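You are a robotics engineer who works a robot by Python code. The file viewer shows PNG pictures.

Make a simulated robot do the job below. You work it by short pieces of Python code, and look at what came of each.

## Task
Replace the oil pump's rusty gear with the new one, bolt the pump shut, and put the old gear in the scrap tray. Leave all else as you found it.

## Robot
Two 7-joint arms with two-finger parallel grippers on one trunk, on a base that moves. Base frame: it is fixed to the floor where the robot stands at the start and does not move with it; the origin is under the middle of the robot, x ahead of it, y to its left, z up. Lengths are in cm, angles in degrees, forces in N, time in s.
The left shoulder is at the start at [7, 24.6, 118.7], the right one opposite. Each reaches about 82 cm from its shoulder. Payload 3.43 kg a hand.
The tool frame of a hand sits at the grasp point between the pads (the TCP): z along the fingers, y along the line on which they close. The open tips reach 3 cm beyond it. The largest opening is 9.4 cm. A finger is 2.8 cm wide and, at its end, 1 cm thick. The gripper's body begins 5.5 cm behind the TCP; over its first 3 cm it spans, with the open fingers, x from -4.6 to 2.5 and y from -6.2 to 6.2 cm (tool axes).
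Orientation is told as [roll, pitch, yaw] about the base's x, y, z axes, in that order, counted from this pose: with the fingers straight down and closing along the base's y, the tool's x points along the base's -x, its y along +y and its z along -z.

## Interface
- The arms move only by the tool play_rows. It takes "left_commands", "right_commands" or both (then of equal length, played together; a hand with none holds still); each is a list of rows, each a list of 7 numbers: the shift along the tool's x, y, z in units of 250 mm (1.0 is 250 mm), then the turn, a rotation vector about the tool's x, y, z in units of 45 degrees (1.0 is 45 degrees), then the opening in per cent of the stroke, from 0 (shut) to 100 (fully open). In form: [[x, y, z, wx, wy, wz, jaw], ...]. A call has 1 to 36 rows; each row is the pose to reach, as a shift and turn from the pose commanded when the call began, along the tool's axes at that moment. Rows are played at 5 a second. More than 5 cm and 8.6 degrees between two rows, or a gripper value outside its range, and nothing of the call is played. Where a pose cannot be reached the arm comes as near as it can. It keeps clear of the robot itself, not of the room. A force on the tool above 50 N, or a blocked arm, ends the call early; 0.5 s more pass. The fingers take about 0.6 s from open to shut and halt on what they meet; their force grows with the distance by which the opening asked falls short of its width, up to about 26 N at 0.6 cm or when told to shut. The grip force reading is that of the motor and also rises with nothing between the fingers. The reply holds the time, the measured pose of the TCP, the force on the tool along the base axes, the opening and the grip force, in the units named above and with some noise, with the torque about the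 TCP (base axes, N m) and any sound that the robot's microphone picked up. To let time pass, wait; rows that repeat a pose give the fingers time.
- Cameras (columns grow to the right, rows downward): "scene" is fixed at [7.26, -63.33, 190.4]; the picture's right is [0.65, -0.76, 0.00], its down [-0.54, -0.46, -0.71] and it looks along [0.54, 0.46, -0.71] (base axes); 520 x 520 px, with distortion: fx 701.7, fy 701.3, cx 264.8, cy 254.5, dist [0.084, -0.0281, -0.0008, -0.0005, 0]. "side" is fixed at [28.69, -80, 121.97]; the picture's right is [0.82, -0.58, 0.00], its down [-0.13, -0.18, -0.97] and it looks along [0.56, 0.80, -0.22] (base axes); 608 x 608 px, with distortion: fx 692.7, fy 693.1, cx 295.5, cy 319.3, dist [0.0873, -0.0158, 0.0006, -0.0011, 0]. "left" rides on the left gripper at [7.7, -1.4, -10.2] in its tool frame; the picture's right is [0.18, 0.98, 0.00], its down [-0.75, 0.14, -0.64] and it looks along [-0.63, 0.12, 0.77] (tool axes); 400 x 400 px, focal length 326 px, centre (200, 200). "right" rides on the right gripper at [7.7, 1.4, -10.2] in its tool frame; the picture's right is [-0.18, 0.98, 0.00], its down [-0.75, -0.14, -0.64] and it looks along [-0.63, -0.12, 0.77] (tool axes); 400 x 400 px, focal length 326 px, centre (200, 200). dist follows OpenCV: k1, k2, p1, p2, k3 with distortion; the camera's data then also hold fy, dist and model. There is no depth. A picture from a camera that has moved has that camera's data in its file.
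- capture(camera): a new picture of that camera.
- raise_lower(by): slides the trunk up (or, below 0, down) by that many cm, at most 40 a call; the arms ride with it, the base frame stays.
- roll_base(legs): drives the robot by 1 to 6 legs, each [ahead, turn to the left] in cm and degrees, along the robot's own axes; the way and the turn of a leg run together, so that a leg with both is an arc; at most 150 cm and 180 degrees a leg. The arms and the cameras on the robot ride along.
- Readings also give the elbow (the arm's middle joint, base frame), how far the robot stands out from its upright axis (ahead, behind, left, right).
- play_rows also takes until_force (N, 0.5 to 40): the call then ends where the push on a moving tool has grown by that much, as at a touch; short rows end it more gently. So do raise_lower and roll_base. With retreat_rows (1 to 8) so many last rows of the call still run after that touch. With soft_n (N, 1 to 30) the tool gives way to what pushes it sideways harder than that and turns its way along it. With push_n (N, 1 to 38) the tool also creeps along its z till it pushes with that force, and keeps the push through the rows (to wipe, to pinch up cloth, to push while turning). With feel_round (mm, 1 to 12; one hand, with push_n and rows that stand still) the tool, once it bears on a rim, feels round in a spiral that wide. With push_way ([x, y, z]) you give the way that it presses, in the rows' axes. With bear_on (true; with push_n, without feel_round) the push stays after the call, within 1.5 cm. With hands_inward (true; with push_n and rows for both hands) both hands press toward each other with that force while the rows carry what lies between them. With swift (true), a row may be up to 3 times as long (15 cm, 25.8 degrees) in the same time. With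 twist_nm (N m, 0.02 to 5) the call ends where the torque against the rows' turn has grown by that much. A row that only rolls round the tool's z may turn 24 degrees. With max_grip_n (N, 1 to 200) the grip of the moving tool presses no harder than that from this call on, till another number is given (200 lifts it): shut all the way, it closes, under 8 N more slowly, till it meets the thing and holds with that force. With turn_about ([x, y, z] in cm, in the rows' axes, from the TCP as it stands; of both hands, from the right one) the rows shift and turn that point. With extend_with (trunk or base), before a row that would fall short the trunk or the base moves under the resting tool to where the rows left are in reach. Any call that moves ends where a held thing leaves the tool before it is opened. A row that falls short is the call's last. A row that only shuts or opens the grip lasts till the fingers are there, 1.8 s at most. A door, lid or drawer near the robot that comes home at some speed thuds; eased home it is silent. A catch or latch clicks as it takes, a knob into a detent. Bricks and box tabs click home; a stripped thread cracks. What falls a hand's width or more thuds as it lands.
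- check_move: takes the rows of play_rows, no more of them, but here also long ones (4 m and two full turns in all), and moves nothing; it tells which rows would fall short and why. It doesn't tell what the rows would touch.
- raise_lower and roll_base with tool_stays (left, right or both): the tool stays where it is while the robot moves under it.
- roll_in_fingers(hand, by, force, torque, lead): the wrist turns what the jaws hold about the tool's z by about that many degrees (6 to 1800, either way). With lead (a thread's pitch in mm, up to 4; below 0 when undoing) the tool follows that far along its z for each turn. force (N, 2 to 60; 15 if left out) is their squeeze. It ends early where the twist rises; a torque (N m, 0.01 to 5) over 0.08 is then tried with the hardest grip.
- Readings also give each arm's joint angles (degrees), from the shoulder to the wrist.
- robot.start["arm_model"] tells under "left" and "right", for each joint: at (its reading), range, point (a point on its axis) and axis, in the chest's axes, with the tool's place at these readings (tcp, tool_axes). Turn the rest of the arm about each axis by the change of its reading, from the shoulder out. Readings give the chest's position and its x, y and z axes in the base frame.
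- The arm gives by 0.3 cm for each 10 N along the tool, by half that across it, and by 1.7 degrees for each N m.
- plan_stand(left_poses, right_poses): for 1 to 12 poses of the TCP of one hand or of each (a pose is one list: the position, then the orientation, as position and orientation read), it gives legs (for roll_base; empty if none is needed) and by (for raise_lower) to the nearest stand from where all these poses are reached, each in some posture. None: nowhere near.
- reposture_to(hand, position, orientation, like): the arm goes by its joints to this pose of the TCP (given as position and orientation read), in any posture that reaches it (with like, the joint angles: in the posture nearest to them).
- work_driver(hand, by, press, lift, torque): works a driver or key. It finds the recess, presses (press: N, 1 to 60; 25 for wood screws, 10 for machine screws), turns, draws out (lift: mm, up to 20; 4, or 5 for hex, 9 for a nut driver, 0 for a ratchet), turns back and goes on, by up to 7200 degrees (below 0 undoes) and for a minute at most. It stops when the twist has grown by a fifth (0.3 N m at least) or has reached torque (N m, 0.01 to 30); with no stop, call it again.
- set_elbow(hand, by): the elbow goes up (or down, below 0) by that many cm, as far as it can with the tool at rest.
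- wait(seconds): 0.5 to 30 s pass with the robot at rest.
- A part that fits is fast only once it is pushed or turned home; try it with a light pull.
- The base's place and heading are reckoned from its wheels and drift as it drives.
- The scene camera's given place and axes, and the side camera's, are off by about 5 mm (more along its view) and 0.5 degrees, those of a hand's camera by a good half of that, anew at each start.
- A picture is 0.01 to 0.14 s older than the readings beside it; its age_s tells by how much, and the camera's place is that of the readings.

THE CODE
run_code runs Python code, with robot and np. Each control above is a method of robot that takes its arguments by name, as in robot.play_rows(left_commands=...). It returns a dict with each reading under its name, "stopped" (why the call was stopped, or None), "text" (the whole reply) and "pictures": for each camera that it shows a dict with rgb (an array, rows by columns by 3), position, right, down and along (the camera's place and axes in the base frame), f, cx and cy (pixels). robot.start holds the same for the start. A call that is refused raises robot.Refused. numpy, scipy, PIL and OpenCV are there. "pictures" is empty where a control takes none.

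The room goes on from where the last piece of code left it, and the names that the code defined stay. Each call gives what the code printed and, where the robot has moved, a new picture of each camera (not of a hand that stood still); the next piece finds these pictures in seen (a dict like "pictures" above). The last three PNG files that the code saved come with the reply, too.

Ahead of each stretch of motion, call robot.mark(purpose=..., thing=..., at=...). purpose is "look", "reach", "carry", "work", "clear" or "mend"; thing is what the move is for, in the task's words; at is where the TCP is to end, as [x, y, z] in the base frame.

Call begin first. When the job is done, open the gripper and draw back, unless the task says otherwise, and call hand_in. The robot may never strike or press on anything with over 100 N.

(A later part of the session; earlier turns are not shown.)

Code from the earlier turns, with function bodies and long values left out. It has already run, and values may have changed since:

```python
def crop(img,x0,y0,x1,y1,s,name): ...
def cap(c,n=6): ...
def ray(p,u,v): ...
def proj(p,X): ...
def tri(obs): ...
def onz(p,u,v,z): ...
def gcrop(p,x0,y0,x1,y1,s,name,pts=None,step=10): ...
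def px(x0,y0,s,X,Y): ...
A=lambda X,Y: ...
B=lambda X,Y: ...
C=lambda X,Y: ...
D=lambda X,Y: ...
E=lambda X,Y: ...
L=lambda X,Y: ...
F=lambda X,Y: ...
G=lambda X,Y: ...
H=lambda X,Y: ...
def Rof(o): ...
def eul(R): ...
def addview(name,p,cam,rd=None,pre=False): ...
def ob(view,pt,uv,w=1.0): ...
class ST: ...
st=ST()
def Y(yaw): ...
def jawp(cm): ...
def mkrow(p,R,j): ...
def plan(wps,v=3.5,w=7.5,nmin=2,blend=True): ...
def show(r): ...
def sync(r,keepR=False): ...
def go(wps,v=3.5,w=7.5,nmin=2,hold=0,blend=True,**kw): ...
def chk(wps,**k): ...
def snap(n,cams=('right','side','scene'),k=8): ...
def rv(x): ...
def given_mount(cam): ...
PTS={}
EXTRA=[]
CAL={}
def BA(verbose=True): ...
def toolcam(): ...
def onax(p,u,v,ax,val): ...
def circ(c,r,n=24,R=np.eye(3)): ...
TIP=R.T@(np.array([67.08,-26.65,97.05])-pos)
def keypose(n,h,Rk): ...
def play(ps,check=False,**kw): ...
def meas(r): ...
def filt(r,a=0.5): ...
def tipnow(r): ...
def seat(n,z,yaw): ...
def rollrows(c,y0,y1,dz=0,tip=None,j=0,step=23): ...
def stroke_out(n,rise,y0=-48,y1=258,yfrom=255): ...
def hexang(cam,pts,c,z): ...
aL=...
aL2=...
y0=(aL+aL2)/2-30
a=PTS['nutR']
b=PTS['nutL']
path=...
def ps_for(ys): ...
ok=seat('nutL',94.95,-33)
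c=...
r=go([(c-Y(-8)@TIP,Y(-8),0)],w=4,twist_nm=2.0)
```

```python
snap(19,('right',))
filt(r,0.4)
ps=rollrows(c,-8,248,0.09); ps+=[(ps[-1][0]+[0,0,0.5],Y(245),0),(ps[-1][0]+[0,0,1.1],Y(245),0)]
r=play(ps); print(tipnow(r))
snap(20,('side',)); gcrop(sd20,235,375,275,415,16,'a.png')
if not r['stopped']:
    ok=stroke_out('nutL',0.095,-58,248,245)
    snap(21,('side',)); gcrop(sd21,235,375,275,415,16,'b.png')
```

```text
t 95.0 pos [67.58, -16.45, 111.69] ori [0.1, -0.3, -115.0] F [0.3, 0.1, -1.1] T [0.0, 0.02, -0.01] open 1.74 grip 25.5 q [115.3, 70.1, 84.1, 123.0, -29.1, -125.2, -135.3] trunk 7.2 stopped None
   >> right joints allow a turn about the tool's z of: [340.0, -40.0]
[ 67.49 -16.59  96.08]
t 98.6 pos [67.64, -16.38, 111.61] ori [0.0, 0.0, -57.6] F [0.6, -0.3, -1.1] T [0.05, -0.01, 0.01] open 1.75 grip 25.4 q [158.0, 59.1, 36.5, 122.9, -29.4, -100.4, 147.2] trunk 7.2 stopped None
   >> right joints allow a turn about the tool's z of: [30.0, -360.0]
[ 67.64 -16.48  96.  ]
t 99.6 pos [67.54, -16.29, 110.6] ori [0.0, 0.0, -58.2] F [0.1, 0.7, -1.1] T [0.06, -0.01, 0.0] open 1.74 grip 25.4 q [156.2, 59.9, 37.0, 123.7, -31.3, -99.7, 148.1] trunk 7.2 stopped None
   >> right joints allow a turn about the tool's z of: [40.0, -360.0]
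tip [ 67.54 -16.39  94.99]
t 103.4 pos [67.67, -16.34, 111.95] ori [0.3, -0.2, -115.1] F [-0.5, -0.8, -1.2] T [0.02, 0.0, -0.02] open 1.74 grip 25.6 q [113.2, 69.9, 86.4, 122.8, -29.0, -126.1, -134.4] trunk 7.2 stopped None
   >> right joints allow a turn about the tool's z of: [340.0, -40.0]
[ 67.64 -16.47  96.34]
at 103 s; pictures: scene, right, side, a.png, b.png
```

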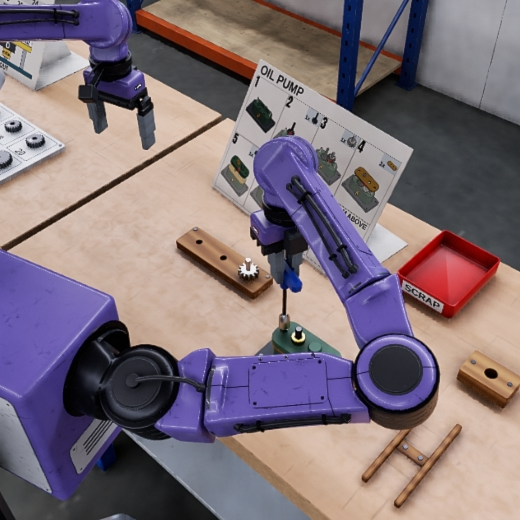

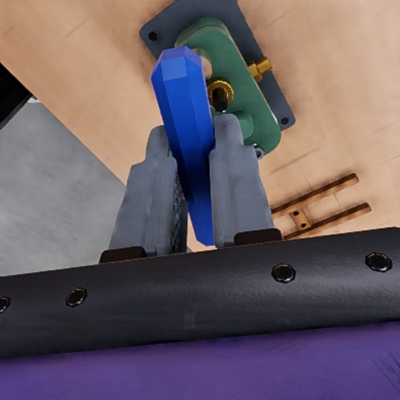

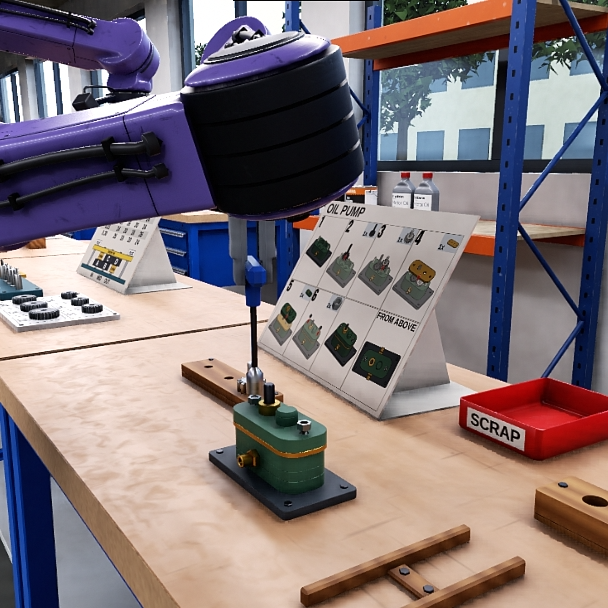

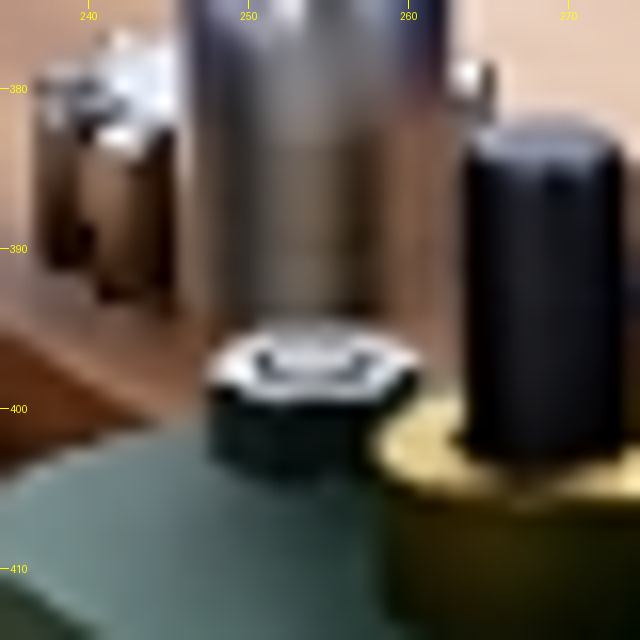

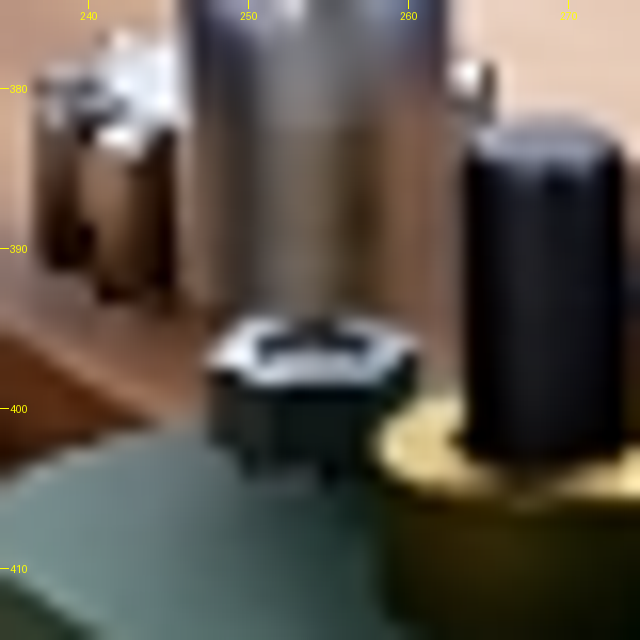

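```python
for i,(rise,y1) in enumerate(((0.2,248),(0.305,248),(0.41,90))):
    ok=stroke_out('nutL',rise,-58,y1,245)
    if not ok: break
snap(22); gcrop(sd22,235,375,320,440,12,'a.png'); print(st.r['right_elbow'])
```

```text
t 107.0 pos [67.59, -16.32, 111.74] ori [-0.1, 0.1, -58.0] F [-0.1, 0.4, -0.9] T [0.0, -0.01, 0.0] open 1.75 grip 25.4 q [157.3, 59.6, 37.5, 122.8, -29.1, -101.3, 148.0] trunk 7.2 stopped None
   >> right joints allow a turn about the tool's z of: [30.0, -360.0]
[ 67.55 -16.41  96.13]
t 108.0 pos [67.7, -16.35, 110.81] ori [0.0, 0.1, -57.9] F [-0.4, 0.4, -1.6] T [0.03, 0.08, -0.01] open 1.74 grip 25.8 q [156.5, 60.0, 36.9, 123.5, -30.9, -99.9, 147.6] trunk 7.2 stopped None
   >> right joints allow a turn about the tool's z of: [40.0, -360.0]
tip [ 67.68 -16.42  95.2 ]
t 111.9 pos [67.59, -16.51, 111.94] ori [0.0, 0.0, -115.2] F [0.3, 0.8, -0.3] T [0.03, -0.04, 0.01] open 1.74 grip 25.2 q [114.4, 70.3, 85.5, 122.7, -28.4, -126.0, -134.8] trunk 7.2 stopped None
   >> right joints allow a turn about the tool's z of: [340.0, -40.0]
[ 67.51 -16.56  96.33]
t 115.5 pos [67.62, -16.44, 111.76] ori [0.3, 0.1, -57.9] F [-0.3, 0.5, -0.8] T [0.02, 0.0, 0.02] open 1.74 grip 25.4 q [159.2, 58.7, 35.2, 123.1, -29.2, -99.4, 146.5] trunk 7.2 stopped None
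   >> right joints allow a turn about the tool's z of: [30.0, -360.0]
[ 67.67 -16.47  96.15]
t 116.5 pos [67.58, -16.29, 110.88] ori [0.2, 0.0, -57.9] F [0.5, 0.1, -1.1] T [-0.05, 0.04, -0.02] open 1.74 grip 25.8 q [158.5, 58.9, 34.6, 123.8, -30.8, -98.1, 146.3] trunk 7.2 stopped None
   >> right joints allow a turn about the tool's z of: [40.0, -360.0]
tip [ 67.62 -16.36  95.27]
t 120.4 pos [67.59, -16.39, 112.03] ori [0.0, 0.1, -115.0] F [0.1, 0.4, -1.7] T [0.01, 0.01, 0.01] open 1.74 grip 25.4 q [114.0, 69.8, 86.1, 122.6, -28.2, -126.1, -134.5] trunk 7.2 stopped None
   >> right joints allow a turn about the tool's z of: [340.0, -40.0]
[ 67.52 -16.42  96.42]
t 124.0 pos [67.56, -16.41, 111.99] ori [0.3, 0.1, -58.0] F [-0.2, -0.7, -1.4] T [0.01, 0.0, -0.01] open 1.74 grip 26.1 q [158.6, 59.3, 36.4, 122.9, -29.0, -100.7, 147.5] trunk 7.2 stopped None
   >> right joints allow a turn about the tool's z of: [30.0, -360.0]
[ 67.61 -16.44  96.38]
t 125.0 pos [67.67, -16.3, 111.09] ori [-0.3, 0.0, -57.9] F [0.4, 0.0, -2.1] T [0.01, 0.02, 0.02] open 1.74 grip 25.6 q [157.3, 58.9, 36.0, 123.1, -30.2, -99.4, 146.9] trunk 7.2 stopped None
   >> right joints allow a turn about the tool's z of: [40.0, -360.0]
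tip [ 67.6  -16.44  95.48]
t 127.4 pos [67.61, -16.6, 112.13] ori [0.3, -0.2, 87.1] F [-0.4, 0.5, -1.0] T [-0.01, -0.03, 0.01] open 1.74 grip 25.7 q [135.0, 68.4, 63.4, 122.7, -29.2, -116.6, 15.2] trunk 7.2 stopped None
   >> right joints allow a turn about the tool's z of: [180.0, -200.0]
[ 67.59 -16.46  96.52]
[50.33, -44.92, 127.26]
at 127 s; pictures: scene, right, side, a.png
```

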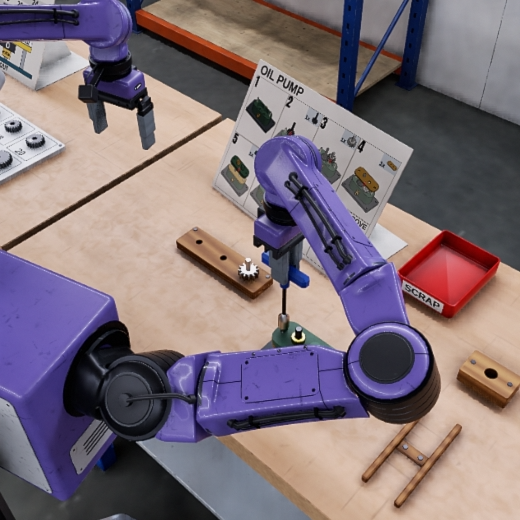

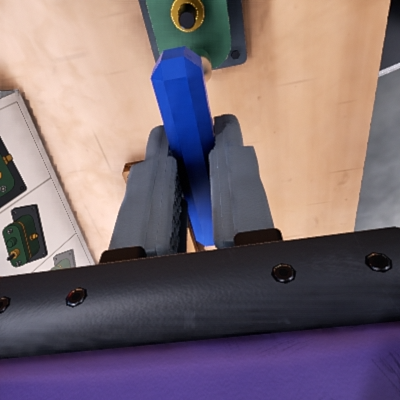

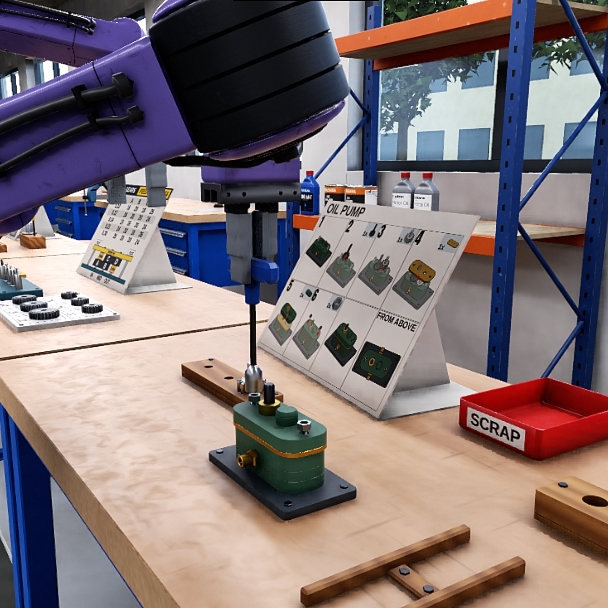

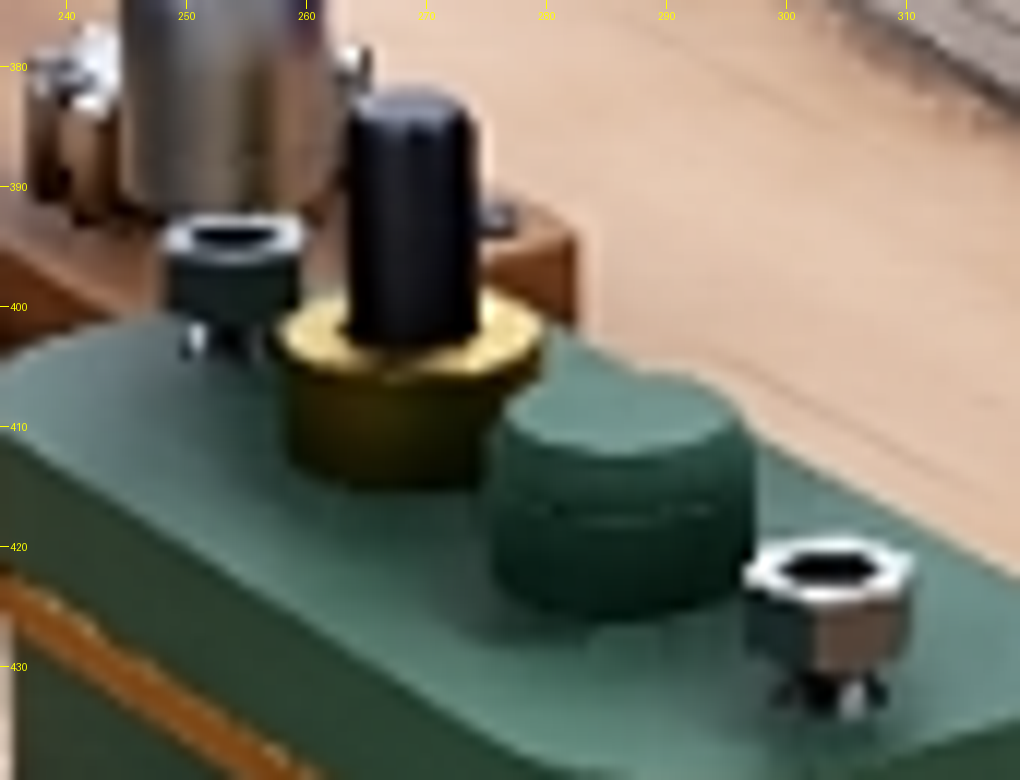

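```python
filt(st.r,0.5)
HOLE=np.array([85.27,-47.33,90.9]); Rk=Y(87.3)
robot.mark(purpose='carry',thing='nut driver back to its block',at=[85.2,-47.35,104.05])
p=st.pos.copy(); tgt=HOLE+[0,0,0.9]-Rk@TIP
r=go([(p+[0.3,0,2.5],Rk,0),(p+[5,-1.5,3.5],None,0),(tgt+[-1,1.5,4],None,0),(tgt,None,0)],v=3.0); print(tipnow(r))
snap(23)
pos,R=meas(r)
gcrop(sd23,560,450,608,520,12,'a.png'); gcrop(sc23,470,345,515,390,16,'b.png'); gcrop(rh23,170,20,240,90,10,'c.png')
```

```text
t 131.1 pos [85.2, -47.55, 107.53] ori [-0.1, 0.2, 87.1] F [-0.8, -0.6, -1.7] T [-0.04, 0.01, -0.02] open 1.75 grip 25.6 q [116.7, 69.8, 65.2, 60.7, -43.8, -116.3, -47.2] trunk 7.2 stopped None
   >> right joints allow a turn about the tool's z of: [230.0, -130.0]
[ 85.28 -47.53  91.92]
at 131 s; pictures: scene, right, side, a.png, b.png, c.png
```

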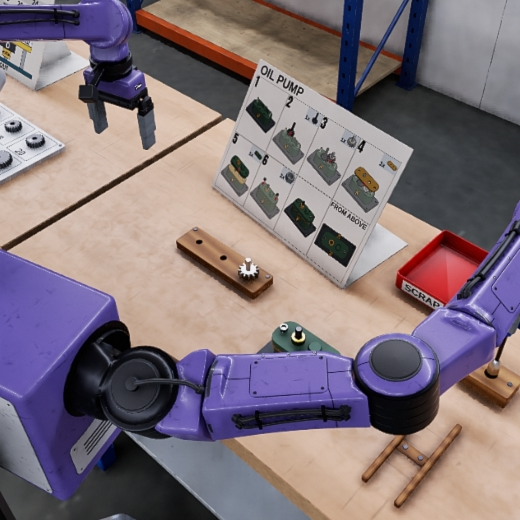

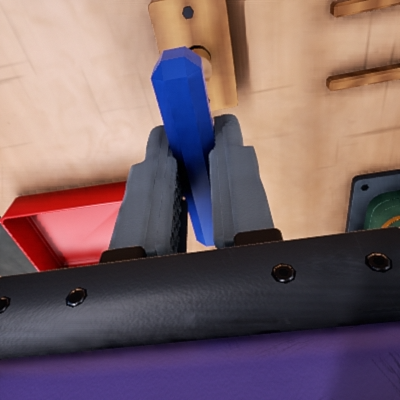

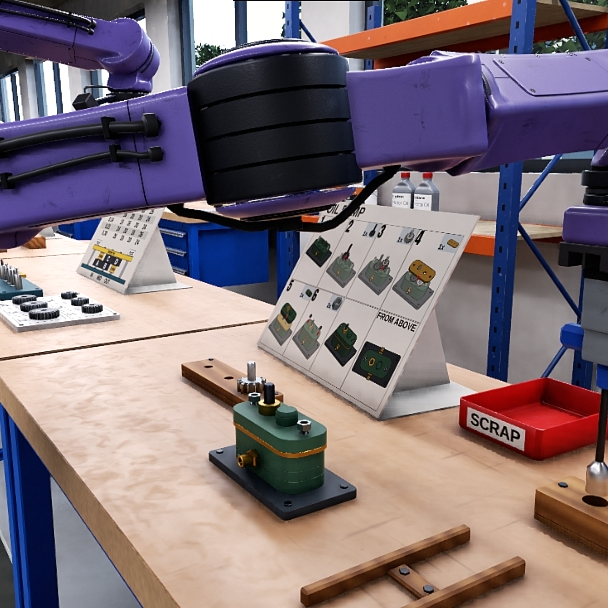

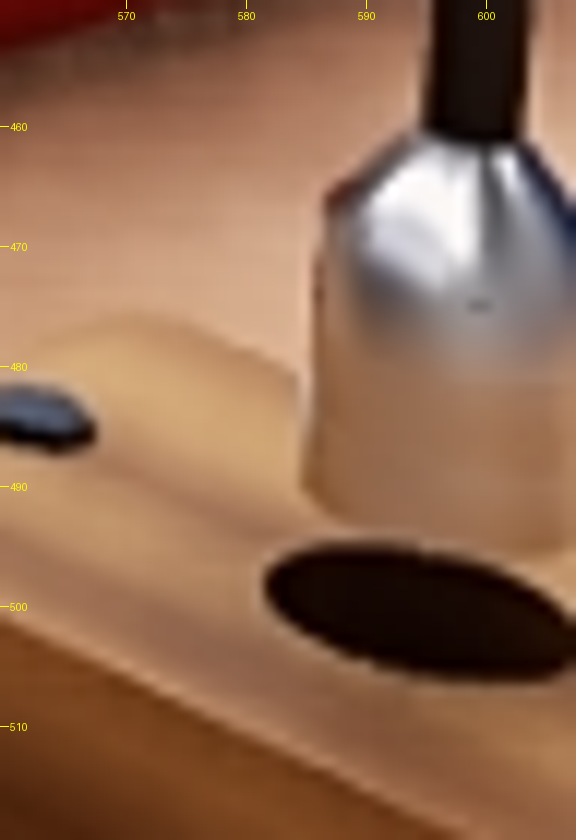

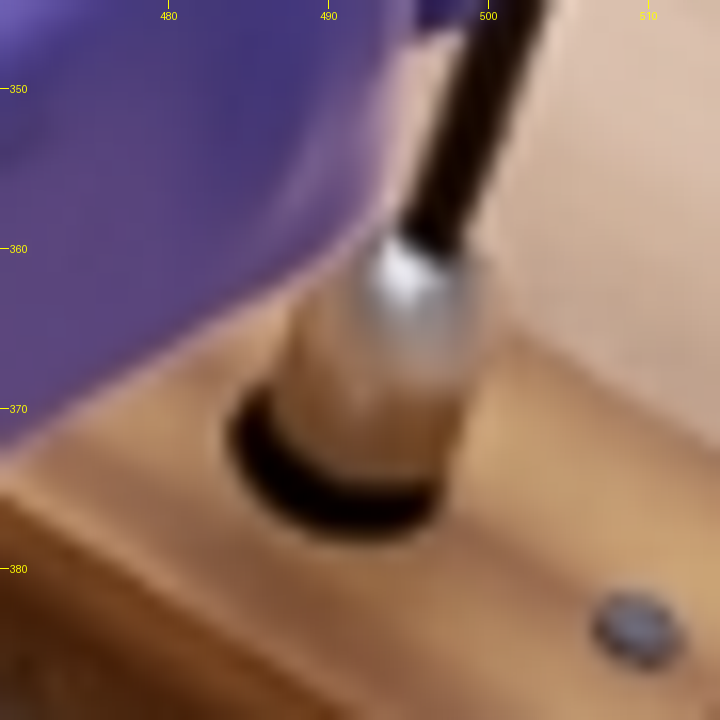

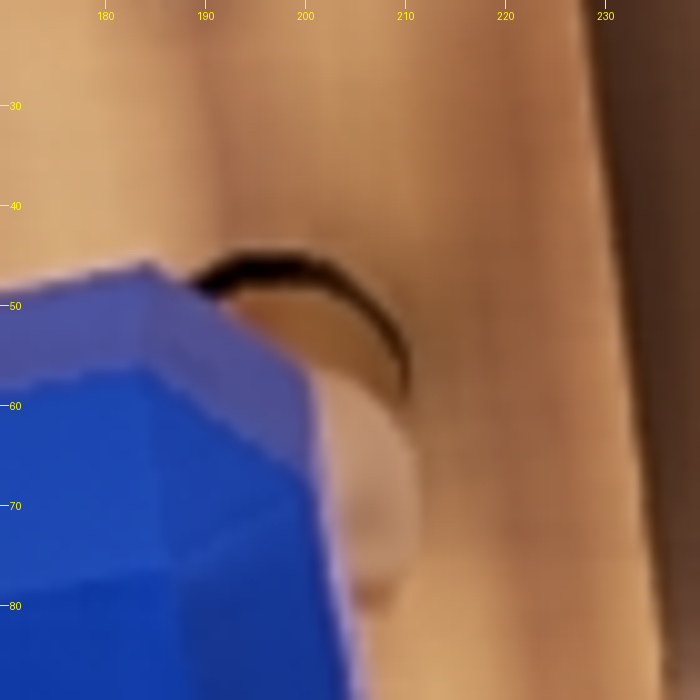

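```python
filt(r,0.8)
t0=HOLE-Rk@TIP+[-0.03,0,0]
r=go([(t0+[0,0,0.5],Rk,0),(np.r_[t0[:2],104.0],None,0)],v=0.6,until_force=5); print(tipnow(r))
if r['right_position'][2]<104.4:
    robot.mark(purpose='clear',thing='nut driver',at=list(st.pos+[0,0,5]))
    r=go([(st.pos,None,32)],nmin=1)
    snap(24,('right','side'))
```

```text
t 133.0 pos [85.16, -47.39, 104.09] ori [-0.2, 0.2, 87.0] F [0.7, -0.1, -0.1] T [0.03, -0.04, 0.01] open 1.75 grip 25.4 q [113.8, 70.9, 63.9, 62.6, -46.5, -109.8, -49.8] trunk 7.2 stopped None
   >> right joints allow a turn about the tool's z of: [230.0, -120.0]
[ 85.27 -47.37  88.48]
t 134.1 pos [85.13, -47.5, 103.96] ori [-0.1, 0.0, 87.4] F [0.3, 0.0, -0.4] T [0.02, 0.0, 0.02] open 3.07 grip 0.0 q [113.6, 70.6, 63.8, 62.0, -46.1, -109.8, -50.6] trunk 7.2 stopped None
   >> right_mean force: [0.52, -0.18, 0.39]
   >> right joints allow a turn about the tool's z of: [230.0, -120.0]
at 134 s; pictures: scene, right, side
```

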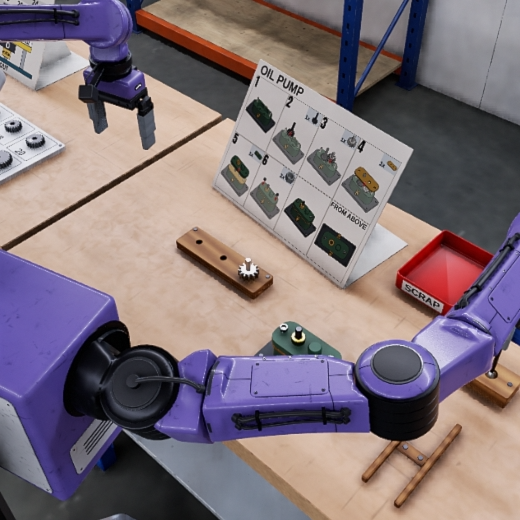

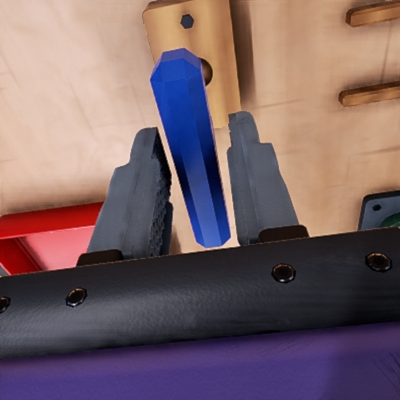

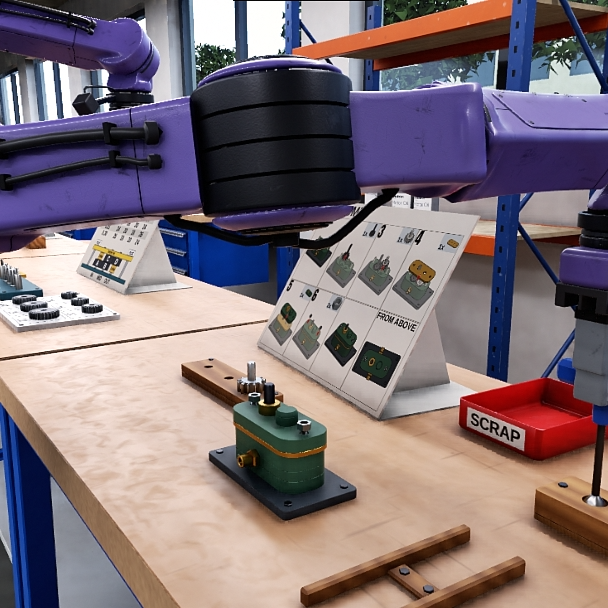

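```python
c=CAL['rh11']; print([np.linalg.norm(onz(c,*px(130,0,6,*q),96.25)[:2]-PTS['boss'][:2]).round(2) for q in [(202,115),(391,100),(290,206),(303,9)]])
filt(st.r,0.5)
robot.mark(purpose='reach',thing='right cover nut',at=[67.19,-26.63,98.35])
p=st.pos.copy(); tgt=np.r_[PTS['nutR'][:2],100.2]
r=go([(p+[0,0,4.5],None,32),(p+[-4,4,5.5],None,30),(tgt+[1,-1,3],Y(105),22),(tgt,None,22)],v=3.0)
snap(25)
gcrop(rh25,120,50,280,210,6,'a.png',np.array([PTS['nutR']+[0,0,.47]])); gcrop(sd25,260,360,350,450,10,'b.png')
```

```text
[np.float64(1.1), np.float64(1.11), np.float64(1.06), np.float64(1.01)]
t 137.2 pos [67.15, -26.37, 100.43] ori [0.3, 0.1, 104.9] F [0.1, 0.5, 0.1] T [0.02, -0.02, 0.03] open 2.16 grip 0.0 q [125.7, 91.7, 55.9, 128.5, -52.8, -112.5, -19.2] trunk 7.2 stopped None
   >> right joints allow a turn about the tool's z of: [190.0, -150.0]
at 137 s; pictures: scene, right, side, a.png, b.png
```

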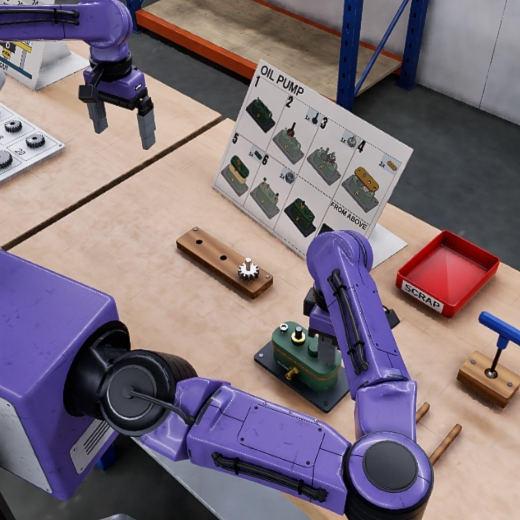

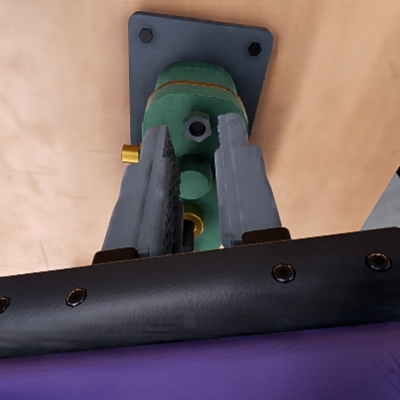

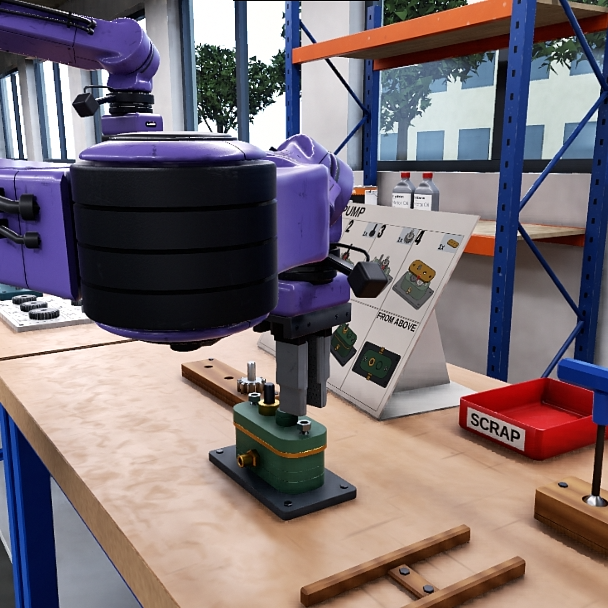

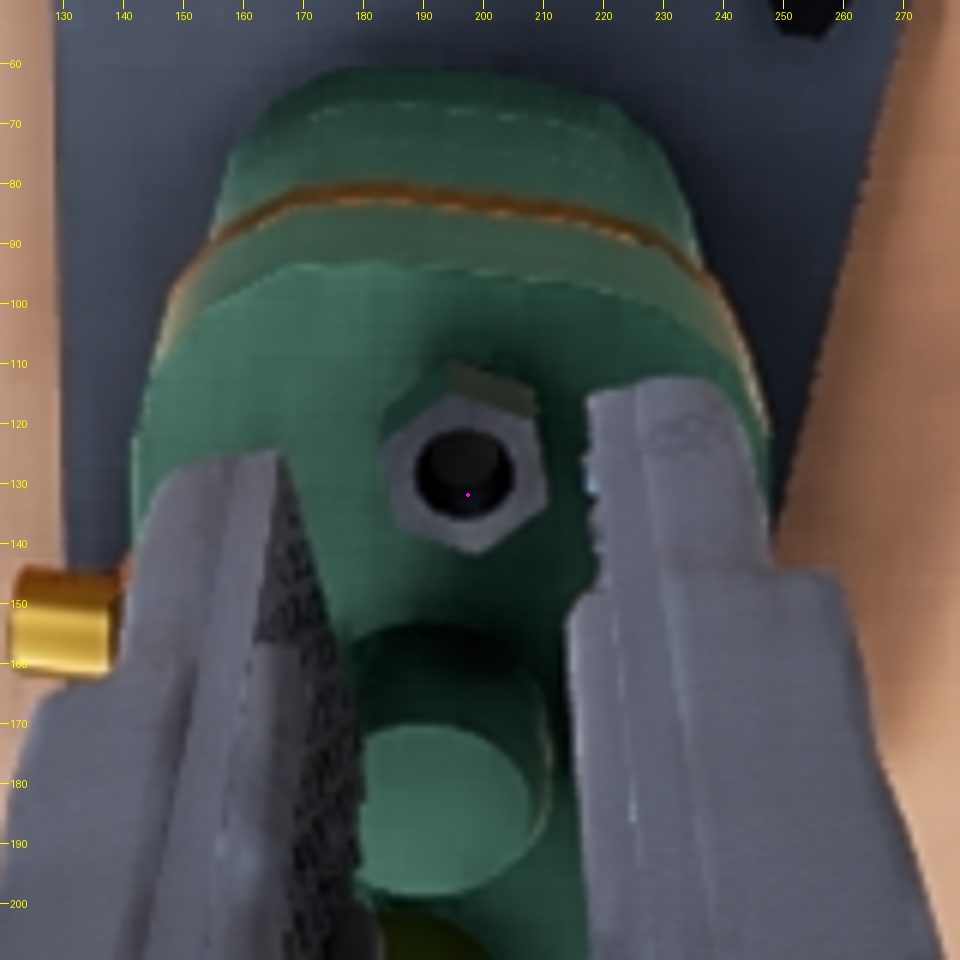

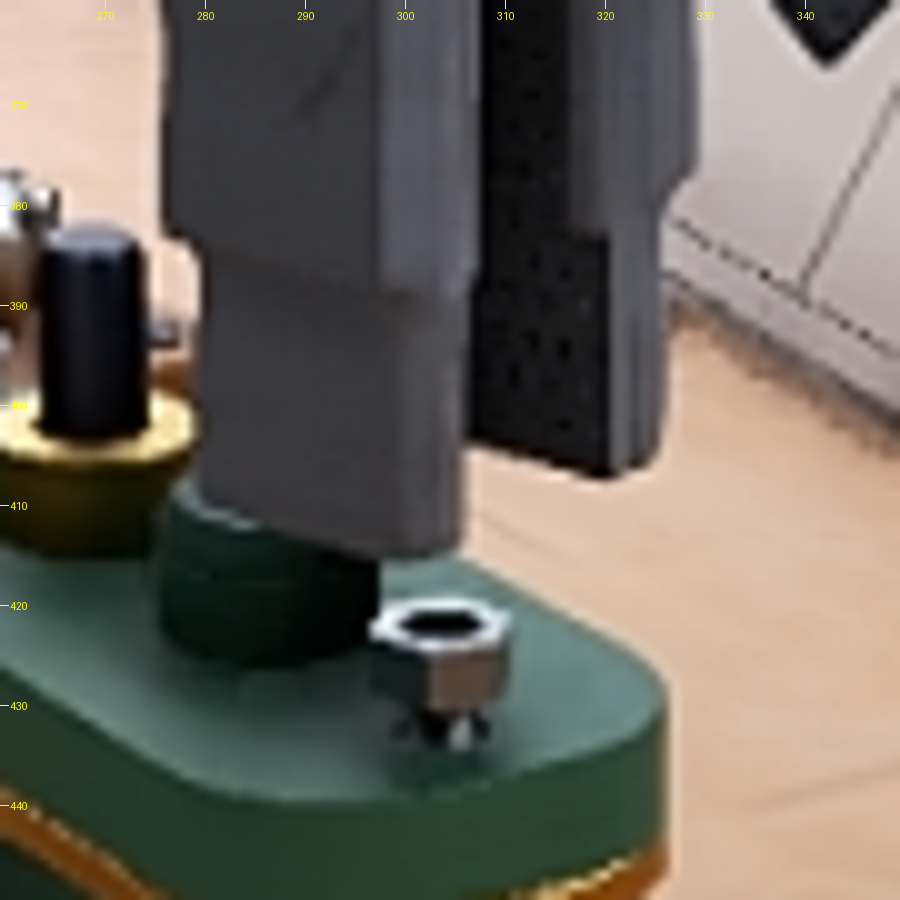

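```python
def blob(p,u,v,rad,dark=True):
    g=p['rgb'].astype(float).mean(2)
    for it in range(3):
        yy,xx=np.mgrid[:g.shape[0],:g.shape[1]]; d=np.hypot(xx-u,yy-v)
        bg=np.median(g[(d>rad*1.3)&(d<rad*1.7)]); fg=np.median(g[d<rad*0.5])
        w=np.clip(((g-bg)/(fg-bg)-0.3)/0.4,0,1)*(d<rad*1.4)
        u,v=(w*xx).sum()/w.sum(),(w*yy).sum()/w.sum()
    return u,v
ob('rh25','nutRup',px(120,50,6,464,474)); ob('sd25','nutRup',px(260,360,10,441,622))
EXTRA.append(lambda P:(P['nutRup']-P['nutR']-[0,0,.47])/[.01,.01,.03])
a=blob(rh25,145.5,35.5,7);b=blob(rh25,254,48.5,7);print(a,b)
ob('rh25','scr_fr',a);ob('rh25','scr_nr',b); ob('rh25','boss',px(120,50,6,422,810),0.5)
ob('rh25','@f++',px(120,50,6,586,394),.6);ob('rh25','@f+-',px(120,50,6,280,449),.6); ob('sd25','@f+-',px(260,360,10,608,479),.6)
BA()
pos,R=CAL['rh25']['T'];print(pos,eul(R))
print(hexang(CAL['rh25'],[px(120,50,6,*q) for q in [(450,392),(535,421),(549,503),(477,553),(397,525),(381,447)]],PTS['nutRup'],PTS['nutRup'][2]))
```

```text
(np.float64(146.00863813464616), np.float64(34.8381708900903)) (np.float64(254.1380112861451), np.float64(48.81517999024037))
cost 23.0 []
scene [-0.11  0.04  0.22  0.07  0.5  -0.47] [0.31 0.31 0.28 0.14 0.17 0.11]
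side [-0.16 -0.14 -0.15  0.07  0.24  0.02] [0.14 0.14 0.18 0.12 0.12 0.11]
right [ 0.07  0.05 -0.11 -0.21 -0.38 -0.04] [0.04 0.02 0.06 0.05 0.09 0.07]
left [ 0.1  -0.19 -0.21  0.1  -0.04  0.01] [0.17 0.19 0.21 0.21 0.2  0.2 ]
pre [ 0.09  0.   -0.12] [0.12 0.15 0.16]
g [ 1.36  3.01  2.37 -6.35  2.17  3.96  0.08] [0.01 0.04 0.04 0.05 0.02 0.03 0.01]
Hs1 [ 65.45 -43.07  88.69] [0.07 0.05 0.09]
Hs2 [ 65.31 -45.88  88.69] [0.07 0.05 0.09]
blkscrew [79.99 17.06 90.06] [0.12 0.16 0.14]
blkscrew2 [79.2  -3.25 90.07] [0.12 0.15 0.14]
boss [ 67.35 -23.33  96.26] [0.03 0.03 0.07]
hole1 [77.56  7.   89.87] [0.12 0.15 0.13]
hole2 [77.84 13.97 89.87] [0.12 0.15 0.13]
keyhole [ 85.26 -47.35  90.94] [0.05 0.05 0.1 ]
keyscrew [ 85.4  -43.93  91.07] [0.05 0.05 0.09]
keyscrew2 [ 85.09 -50.74  91.08] [0.04 0.04 0.1 ]
newtop [7.734e+01 9.000e-02 9.403e+01] [0.13 0.16 0.13]
nutL [ 67.6  -16.45  95.45] [0.04 0.04 0.07]
nutR [ 67.18 -26.63  95.45] [0.03 0.03 0.07]
nutRup [ 67.17 -26.63  95.92] [0.03 0.03 0.07]
rail1far [ 74.09 -41.83  89.19] [0.19 0.15 0.18]
rail2far [ 73.79 -47.84  89.22] [0.2  0.13 0.18]
scr_fr [ 70.44 -29.08  89.05] [0.03 0.03 0.07]
scr_nl [ 64.3  -13.99  89.07] [0.06 0.08 0.07]
scr_nr [ 63.69 -28.78  89.06] [0.03 0.03 0.07]
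shaft [ 67.47 -19.76  98.05] [0.04 0.04 0.07]
[ 67.14410001 -26.50134159 100.43214777] [2.94491045e-01 7.62964878e-02 1.04902540e+02]
[42.9 43.2 43.7 42.6 44.1 43.8]
-16.61979815127279
at 137 s; pictures: none, as the robot has not moved
```

```python
st.pos=pos.copy(); st.R=R.copy()
NR=np.r_[PTS['nutR'][:2],98.36]
r=go([(NR,Y(103.4),21)],v=1.2); filt(r,0.5)
robot.mark(purpose='work',thing='right cover nut',at=list(NR))
def fstroke(c,y0,y1,dz,j=0,**kw):
    ps=[(np.array(c),Y(y0),j)]
    r=play(ps+ps,**kw)
    ps=rollrows(c,y0,y1,dz,tip=np.zeros(3),j=j) if abs(y1-y0)>20 else [(np.array(c)+[0,0,dz*t],Y(y0+(y1-y0)*t),j) for t in (.33,.66,1)]
    return play(ps+[ps[-1]]*2)
r=fstroke(NR,103.4,119,0.25,max_grip_n=15)
snap(26,('right','side'))
gcrop(rh26,140,90,260,210,6,'a.png'); gcrop(sd26,260,360,350,450,8,'b.png')
```

```text
t 138.4 pos [67.09, -26.57, 98.24] ori [-0.1, -0.3, 103.5] F [1.3, -0.1, -0.2] T [0.04, -0.01, -0.03] open 2.16 grip 0.1 q [123.9, 92.2, 53.7, 128.6, -58.0, -107.7, -20.4] trunk 7.2 stopped None
   >> right joints allow a turn about the tool's z of: [190.0, -150.0]
t 139.3 pos [67.16, -26.64, 98.26] ori [-0.1, 0.2, 103.4] F [-0.2, -0.2, -0.3] T [-0.03, 0.03, 0.02] open 1.28 grip 13.2 q [124.0, 92.3, 53.7, 128.6, -58.0, -108.0, -20.3] trunk 7.2 stopped None
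   >> right joints allow a turn about the tool's z of: [190.0, -150.0]
t 140.4 pos [67.17, -26.64, 98.27] ori [-0.1, -0.1, 119.0] F [-0.7, 1.6, -5.4] T [0.04, 0.0, -0.01] open 1.27 grip 13.3 q [124.4, 92.3, 53.4, 128.5, -57.8, -108.0, -35.9] trunk 7.2 stopped None
   >> right_mean force: [-1.03, 1.13, -5.55]
   >> right joints allow a turn about the tool's z of: [200.0, -130.0]
at 140 s; pictures: scene, right, side, a.png, b.png
```

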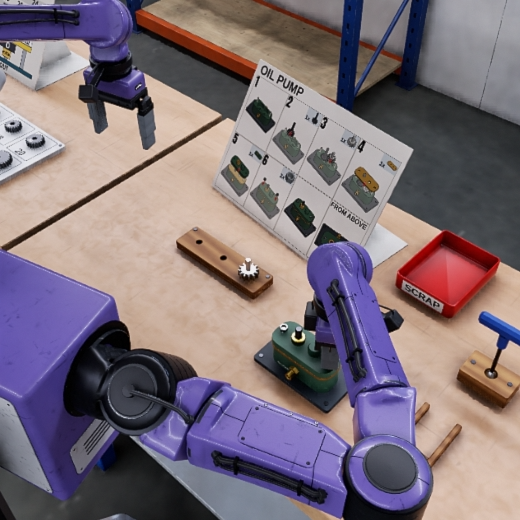

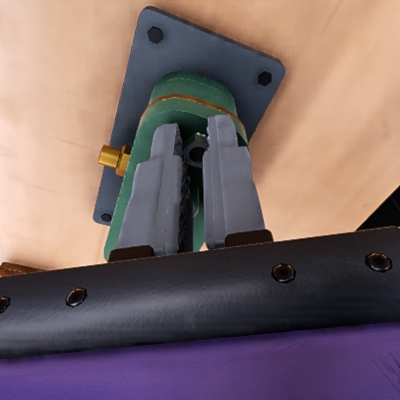

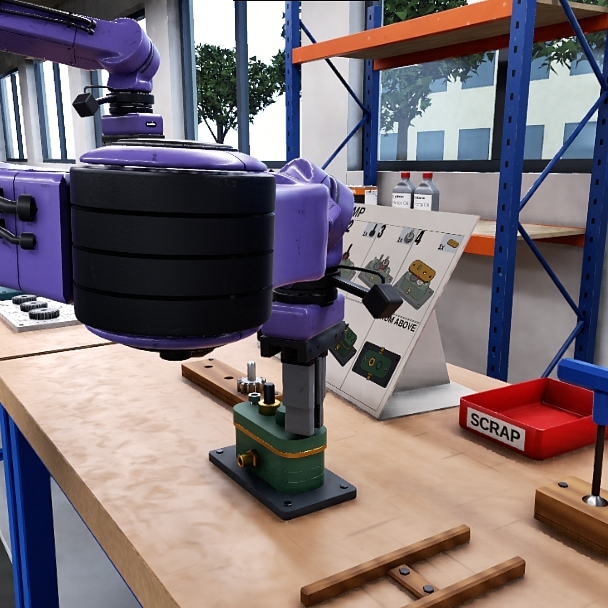

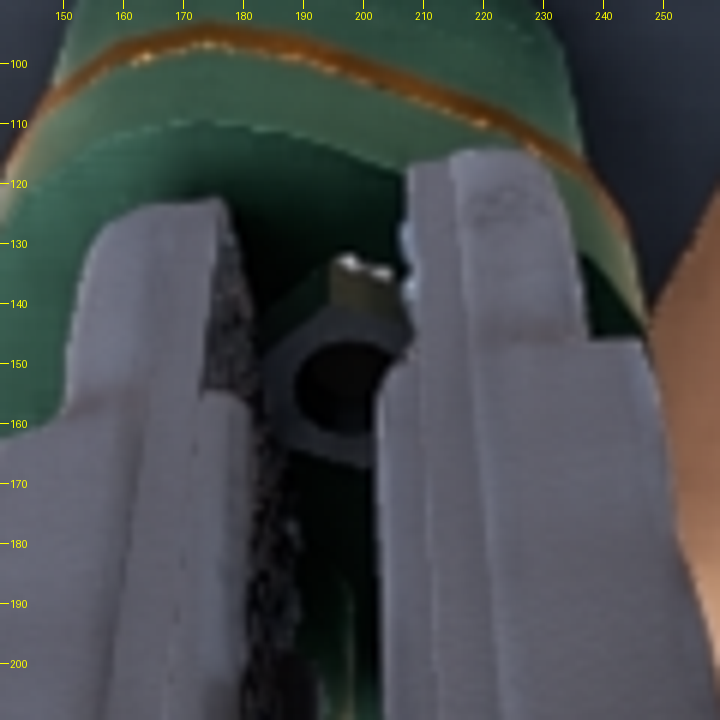

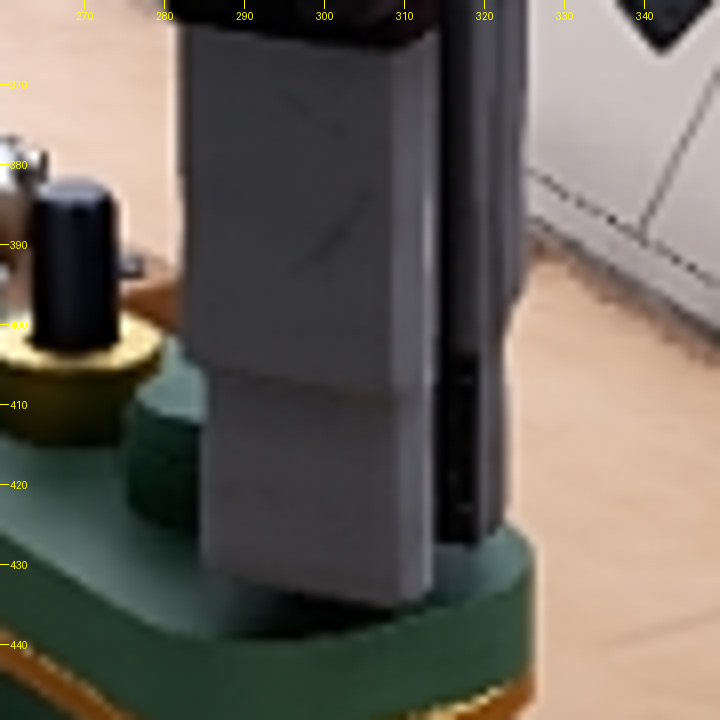

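```python
Z0=np.zeros(3)
def twirl(c,ya,yb,dz,jo=20):
    ps=[(st.pos.copy(),st.R,jo)]+rollrows(c,yb,ya,0,tip=Z0,j=jo)+[(np.array(c),Y(ya),0)]+rollrows(c,ya,yb,dz,tip=Z0,j=0)
    rows=[[float(x) for x in mkrow(*q)] for q in ps+[ps[-1]]*2]
    r=robot.play_rows(right_commands=rows); st.r=r; st.jaw=0
    print('t',r['time'],r['right_position'],r['right_orientation'],r.get('right_mean force'),r['right_wrist_torque'],r['right_opening'],r['stopped'],[l for l in r['text'].split('\n') if 'sound' in l or 'heard' in l])
    if r['stopped']: sync(r)
    else: st.pos=ps[-1][0].copy(); st.R=ps[-1][1]
    return r
nR=0
for i in range(6):
    r=twirl(NR+[0,0,0.04+0.021*nR],59,119,0.24); nR+=1
    if r['stopped'] or r['right_mean force'][2]>-2.2 or abs(r['right_opening']-1.28)>0.08: break
snap(27,('right','side'))
gcrop(rh27,140,90,260,210,6,'a.png'); gcrop(sd27,260,360,350,450,8,'b.png')
```

```text
t 144.7 [67.15, -26.6, 98.22] [0.0, -0.1, 119.3] [-1.87, 2.86, -7.22] [0.07, 0.08, -0.02] 1.28 None []
t 148.8 [67.25, -26.61, 98.54] [-0.1, 0.0, 118.9] [-0.03, 0.46, 0.29] [-0.03, 0.0, -0.02] 1.27 None []
at 149 s; pictures: scene, side, a.png, b.png
```

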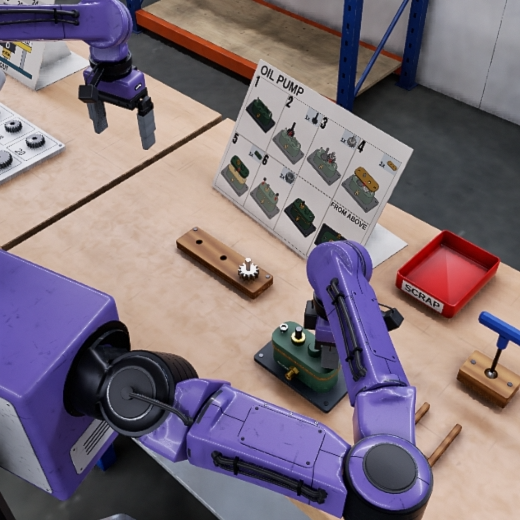

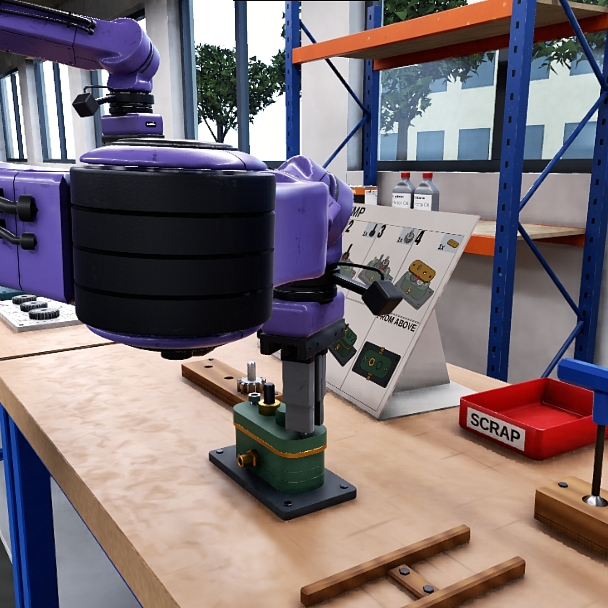

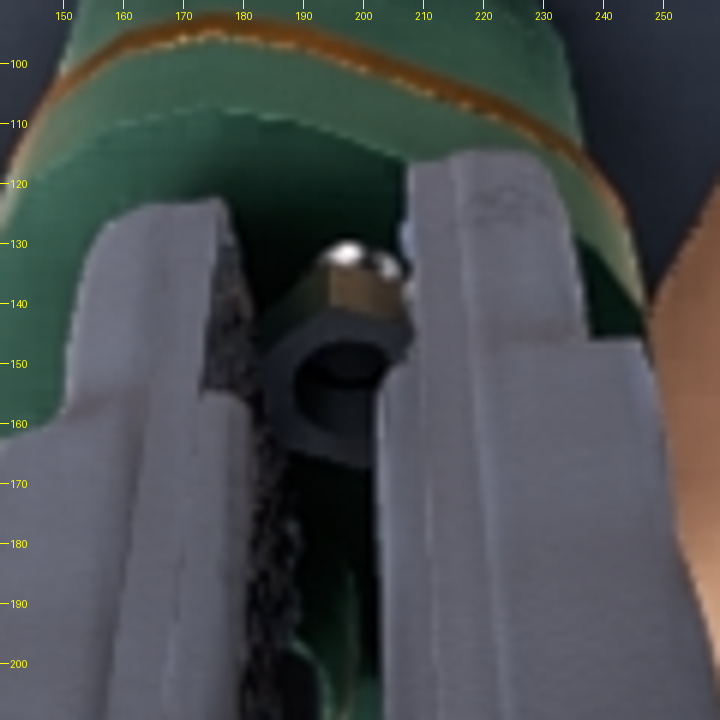

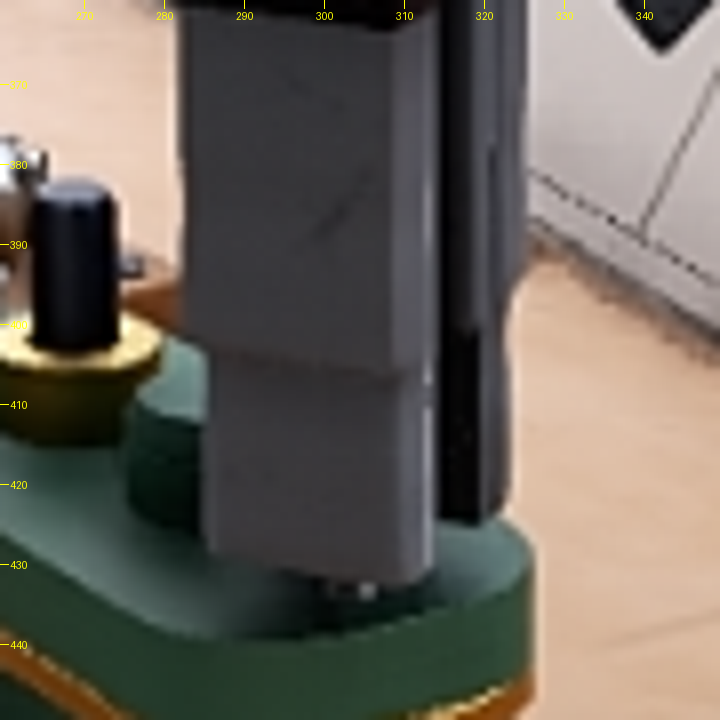

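```python
filt(st.r,0.6)
PR=np.array([79.0,-28.0,90.9])
robot.mark(purpose='carry',thing='right cover nut',at=list(PR))
p=st.pos.copy()
r=go([(p+[0,0,0.8],None,0)],v=0.6,until_force=5)
if not r['stopped']:
    r=go([(p+[0.3,0,3],None,0),(PR+[-2.5,0,9.5],Y(90),0),(PR+[0,0,5],Y(87.5),0),(PR+[0,0,0.8],None,0)],v=2.5); filt(r,0.6)
    r=go([(PR+[0,0,-0.25],None,0)],v=0.2,until_force=2.5)
    snap(28)
    gcrop(rh28,140,90,260,210,6,'a.png'); gcrop(sd28,230,360,450,490,5,'b.png')
```

```text
t 149.9 pos [67.22, -26.55, 99.24] ori [-0.1, 0.0, 118.9] F [0.2, 0.6, -0.3] T [-0.02, -0.05, 0.01] open 1.27 grip 13.5 q [127.5, 92.1, 52.0, 128.6, -55.8, -110.2, -34.7] trunk 7.2 stopped None
   >> right joints allow a turn about the tool's z of: [200.0, -130.0]
t 152.4 pos [79.17, -27.99, 91.79] ori [-0.1, -0.3, 87.4] F [-0.3, -0.8, -0.4] T [-0.01, -0.02, 0.0] open 1.27 grip 13.5 q [112.3, 69.2, 50.4, 98.4, -60.6, -83.4, -26.0] trunk 7.2 stopped None
   >> right joints allow a turn about the tool's z of: [280.0, -150.0]
t 154.3 pos [78.97, -28.12, 90.99] ori [-0.1, -0.3, 87.4] F [-0.2, -0.2, 0.3] T [-0.03, 0.02, 0.01] open 1.27 grip 13.2 q [111.5, 68.9, 49.9, 98.3, -61.4, -81.9, -26.5] trunk 7.2 stopped stopped in row 7 (right hand): the force on the tool changed by as much as was asked; the commanded pose now lies on the row's line, as far along as the tool got
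   >> right joints allow a turn about the tool's z of: [280.0, -150.0]
   >> stopped in row 7 (right hand): the force on the tool changed by as much as was asked; the commanded pose now lies on the row's line, as far along as the tool got
at 154 s; pictures: scene, right, side, a.png, b.png
```

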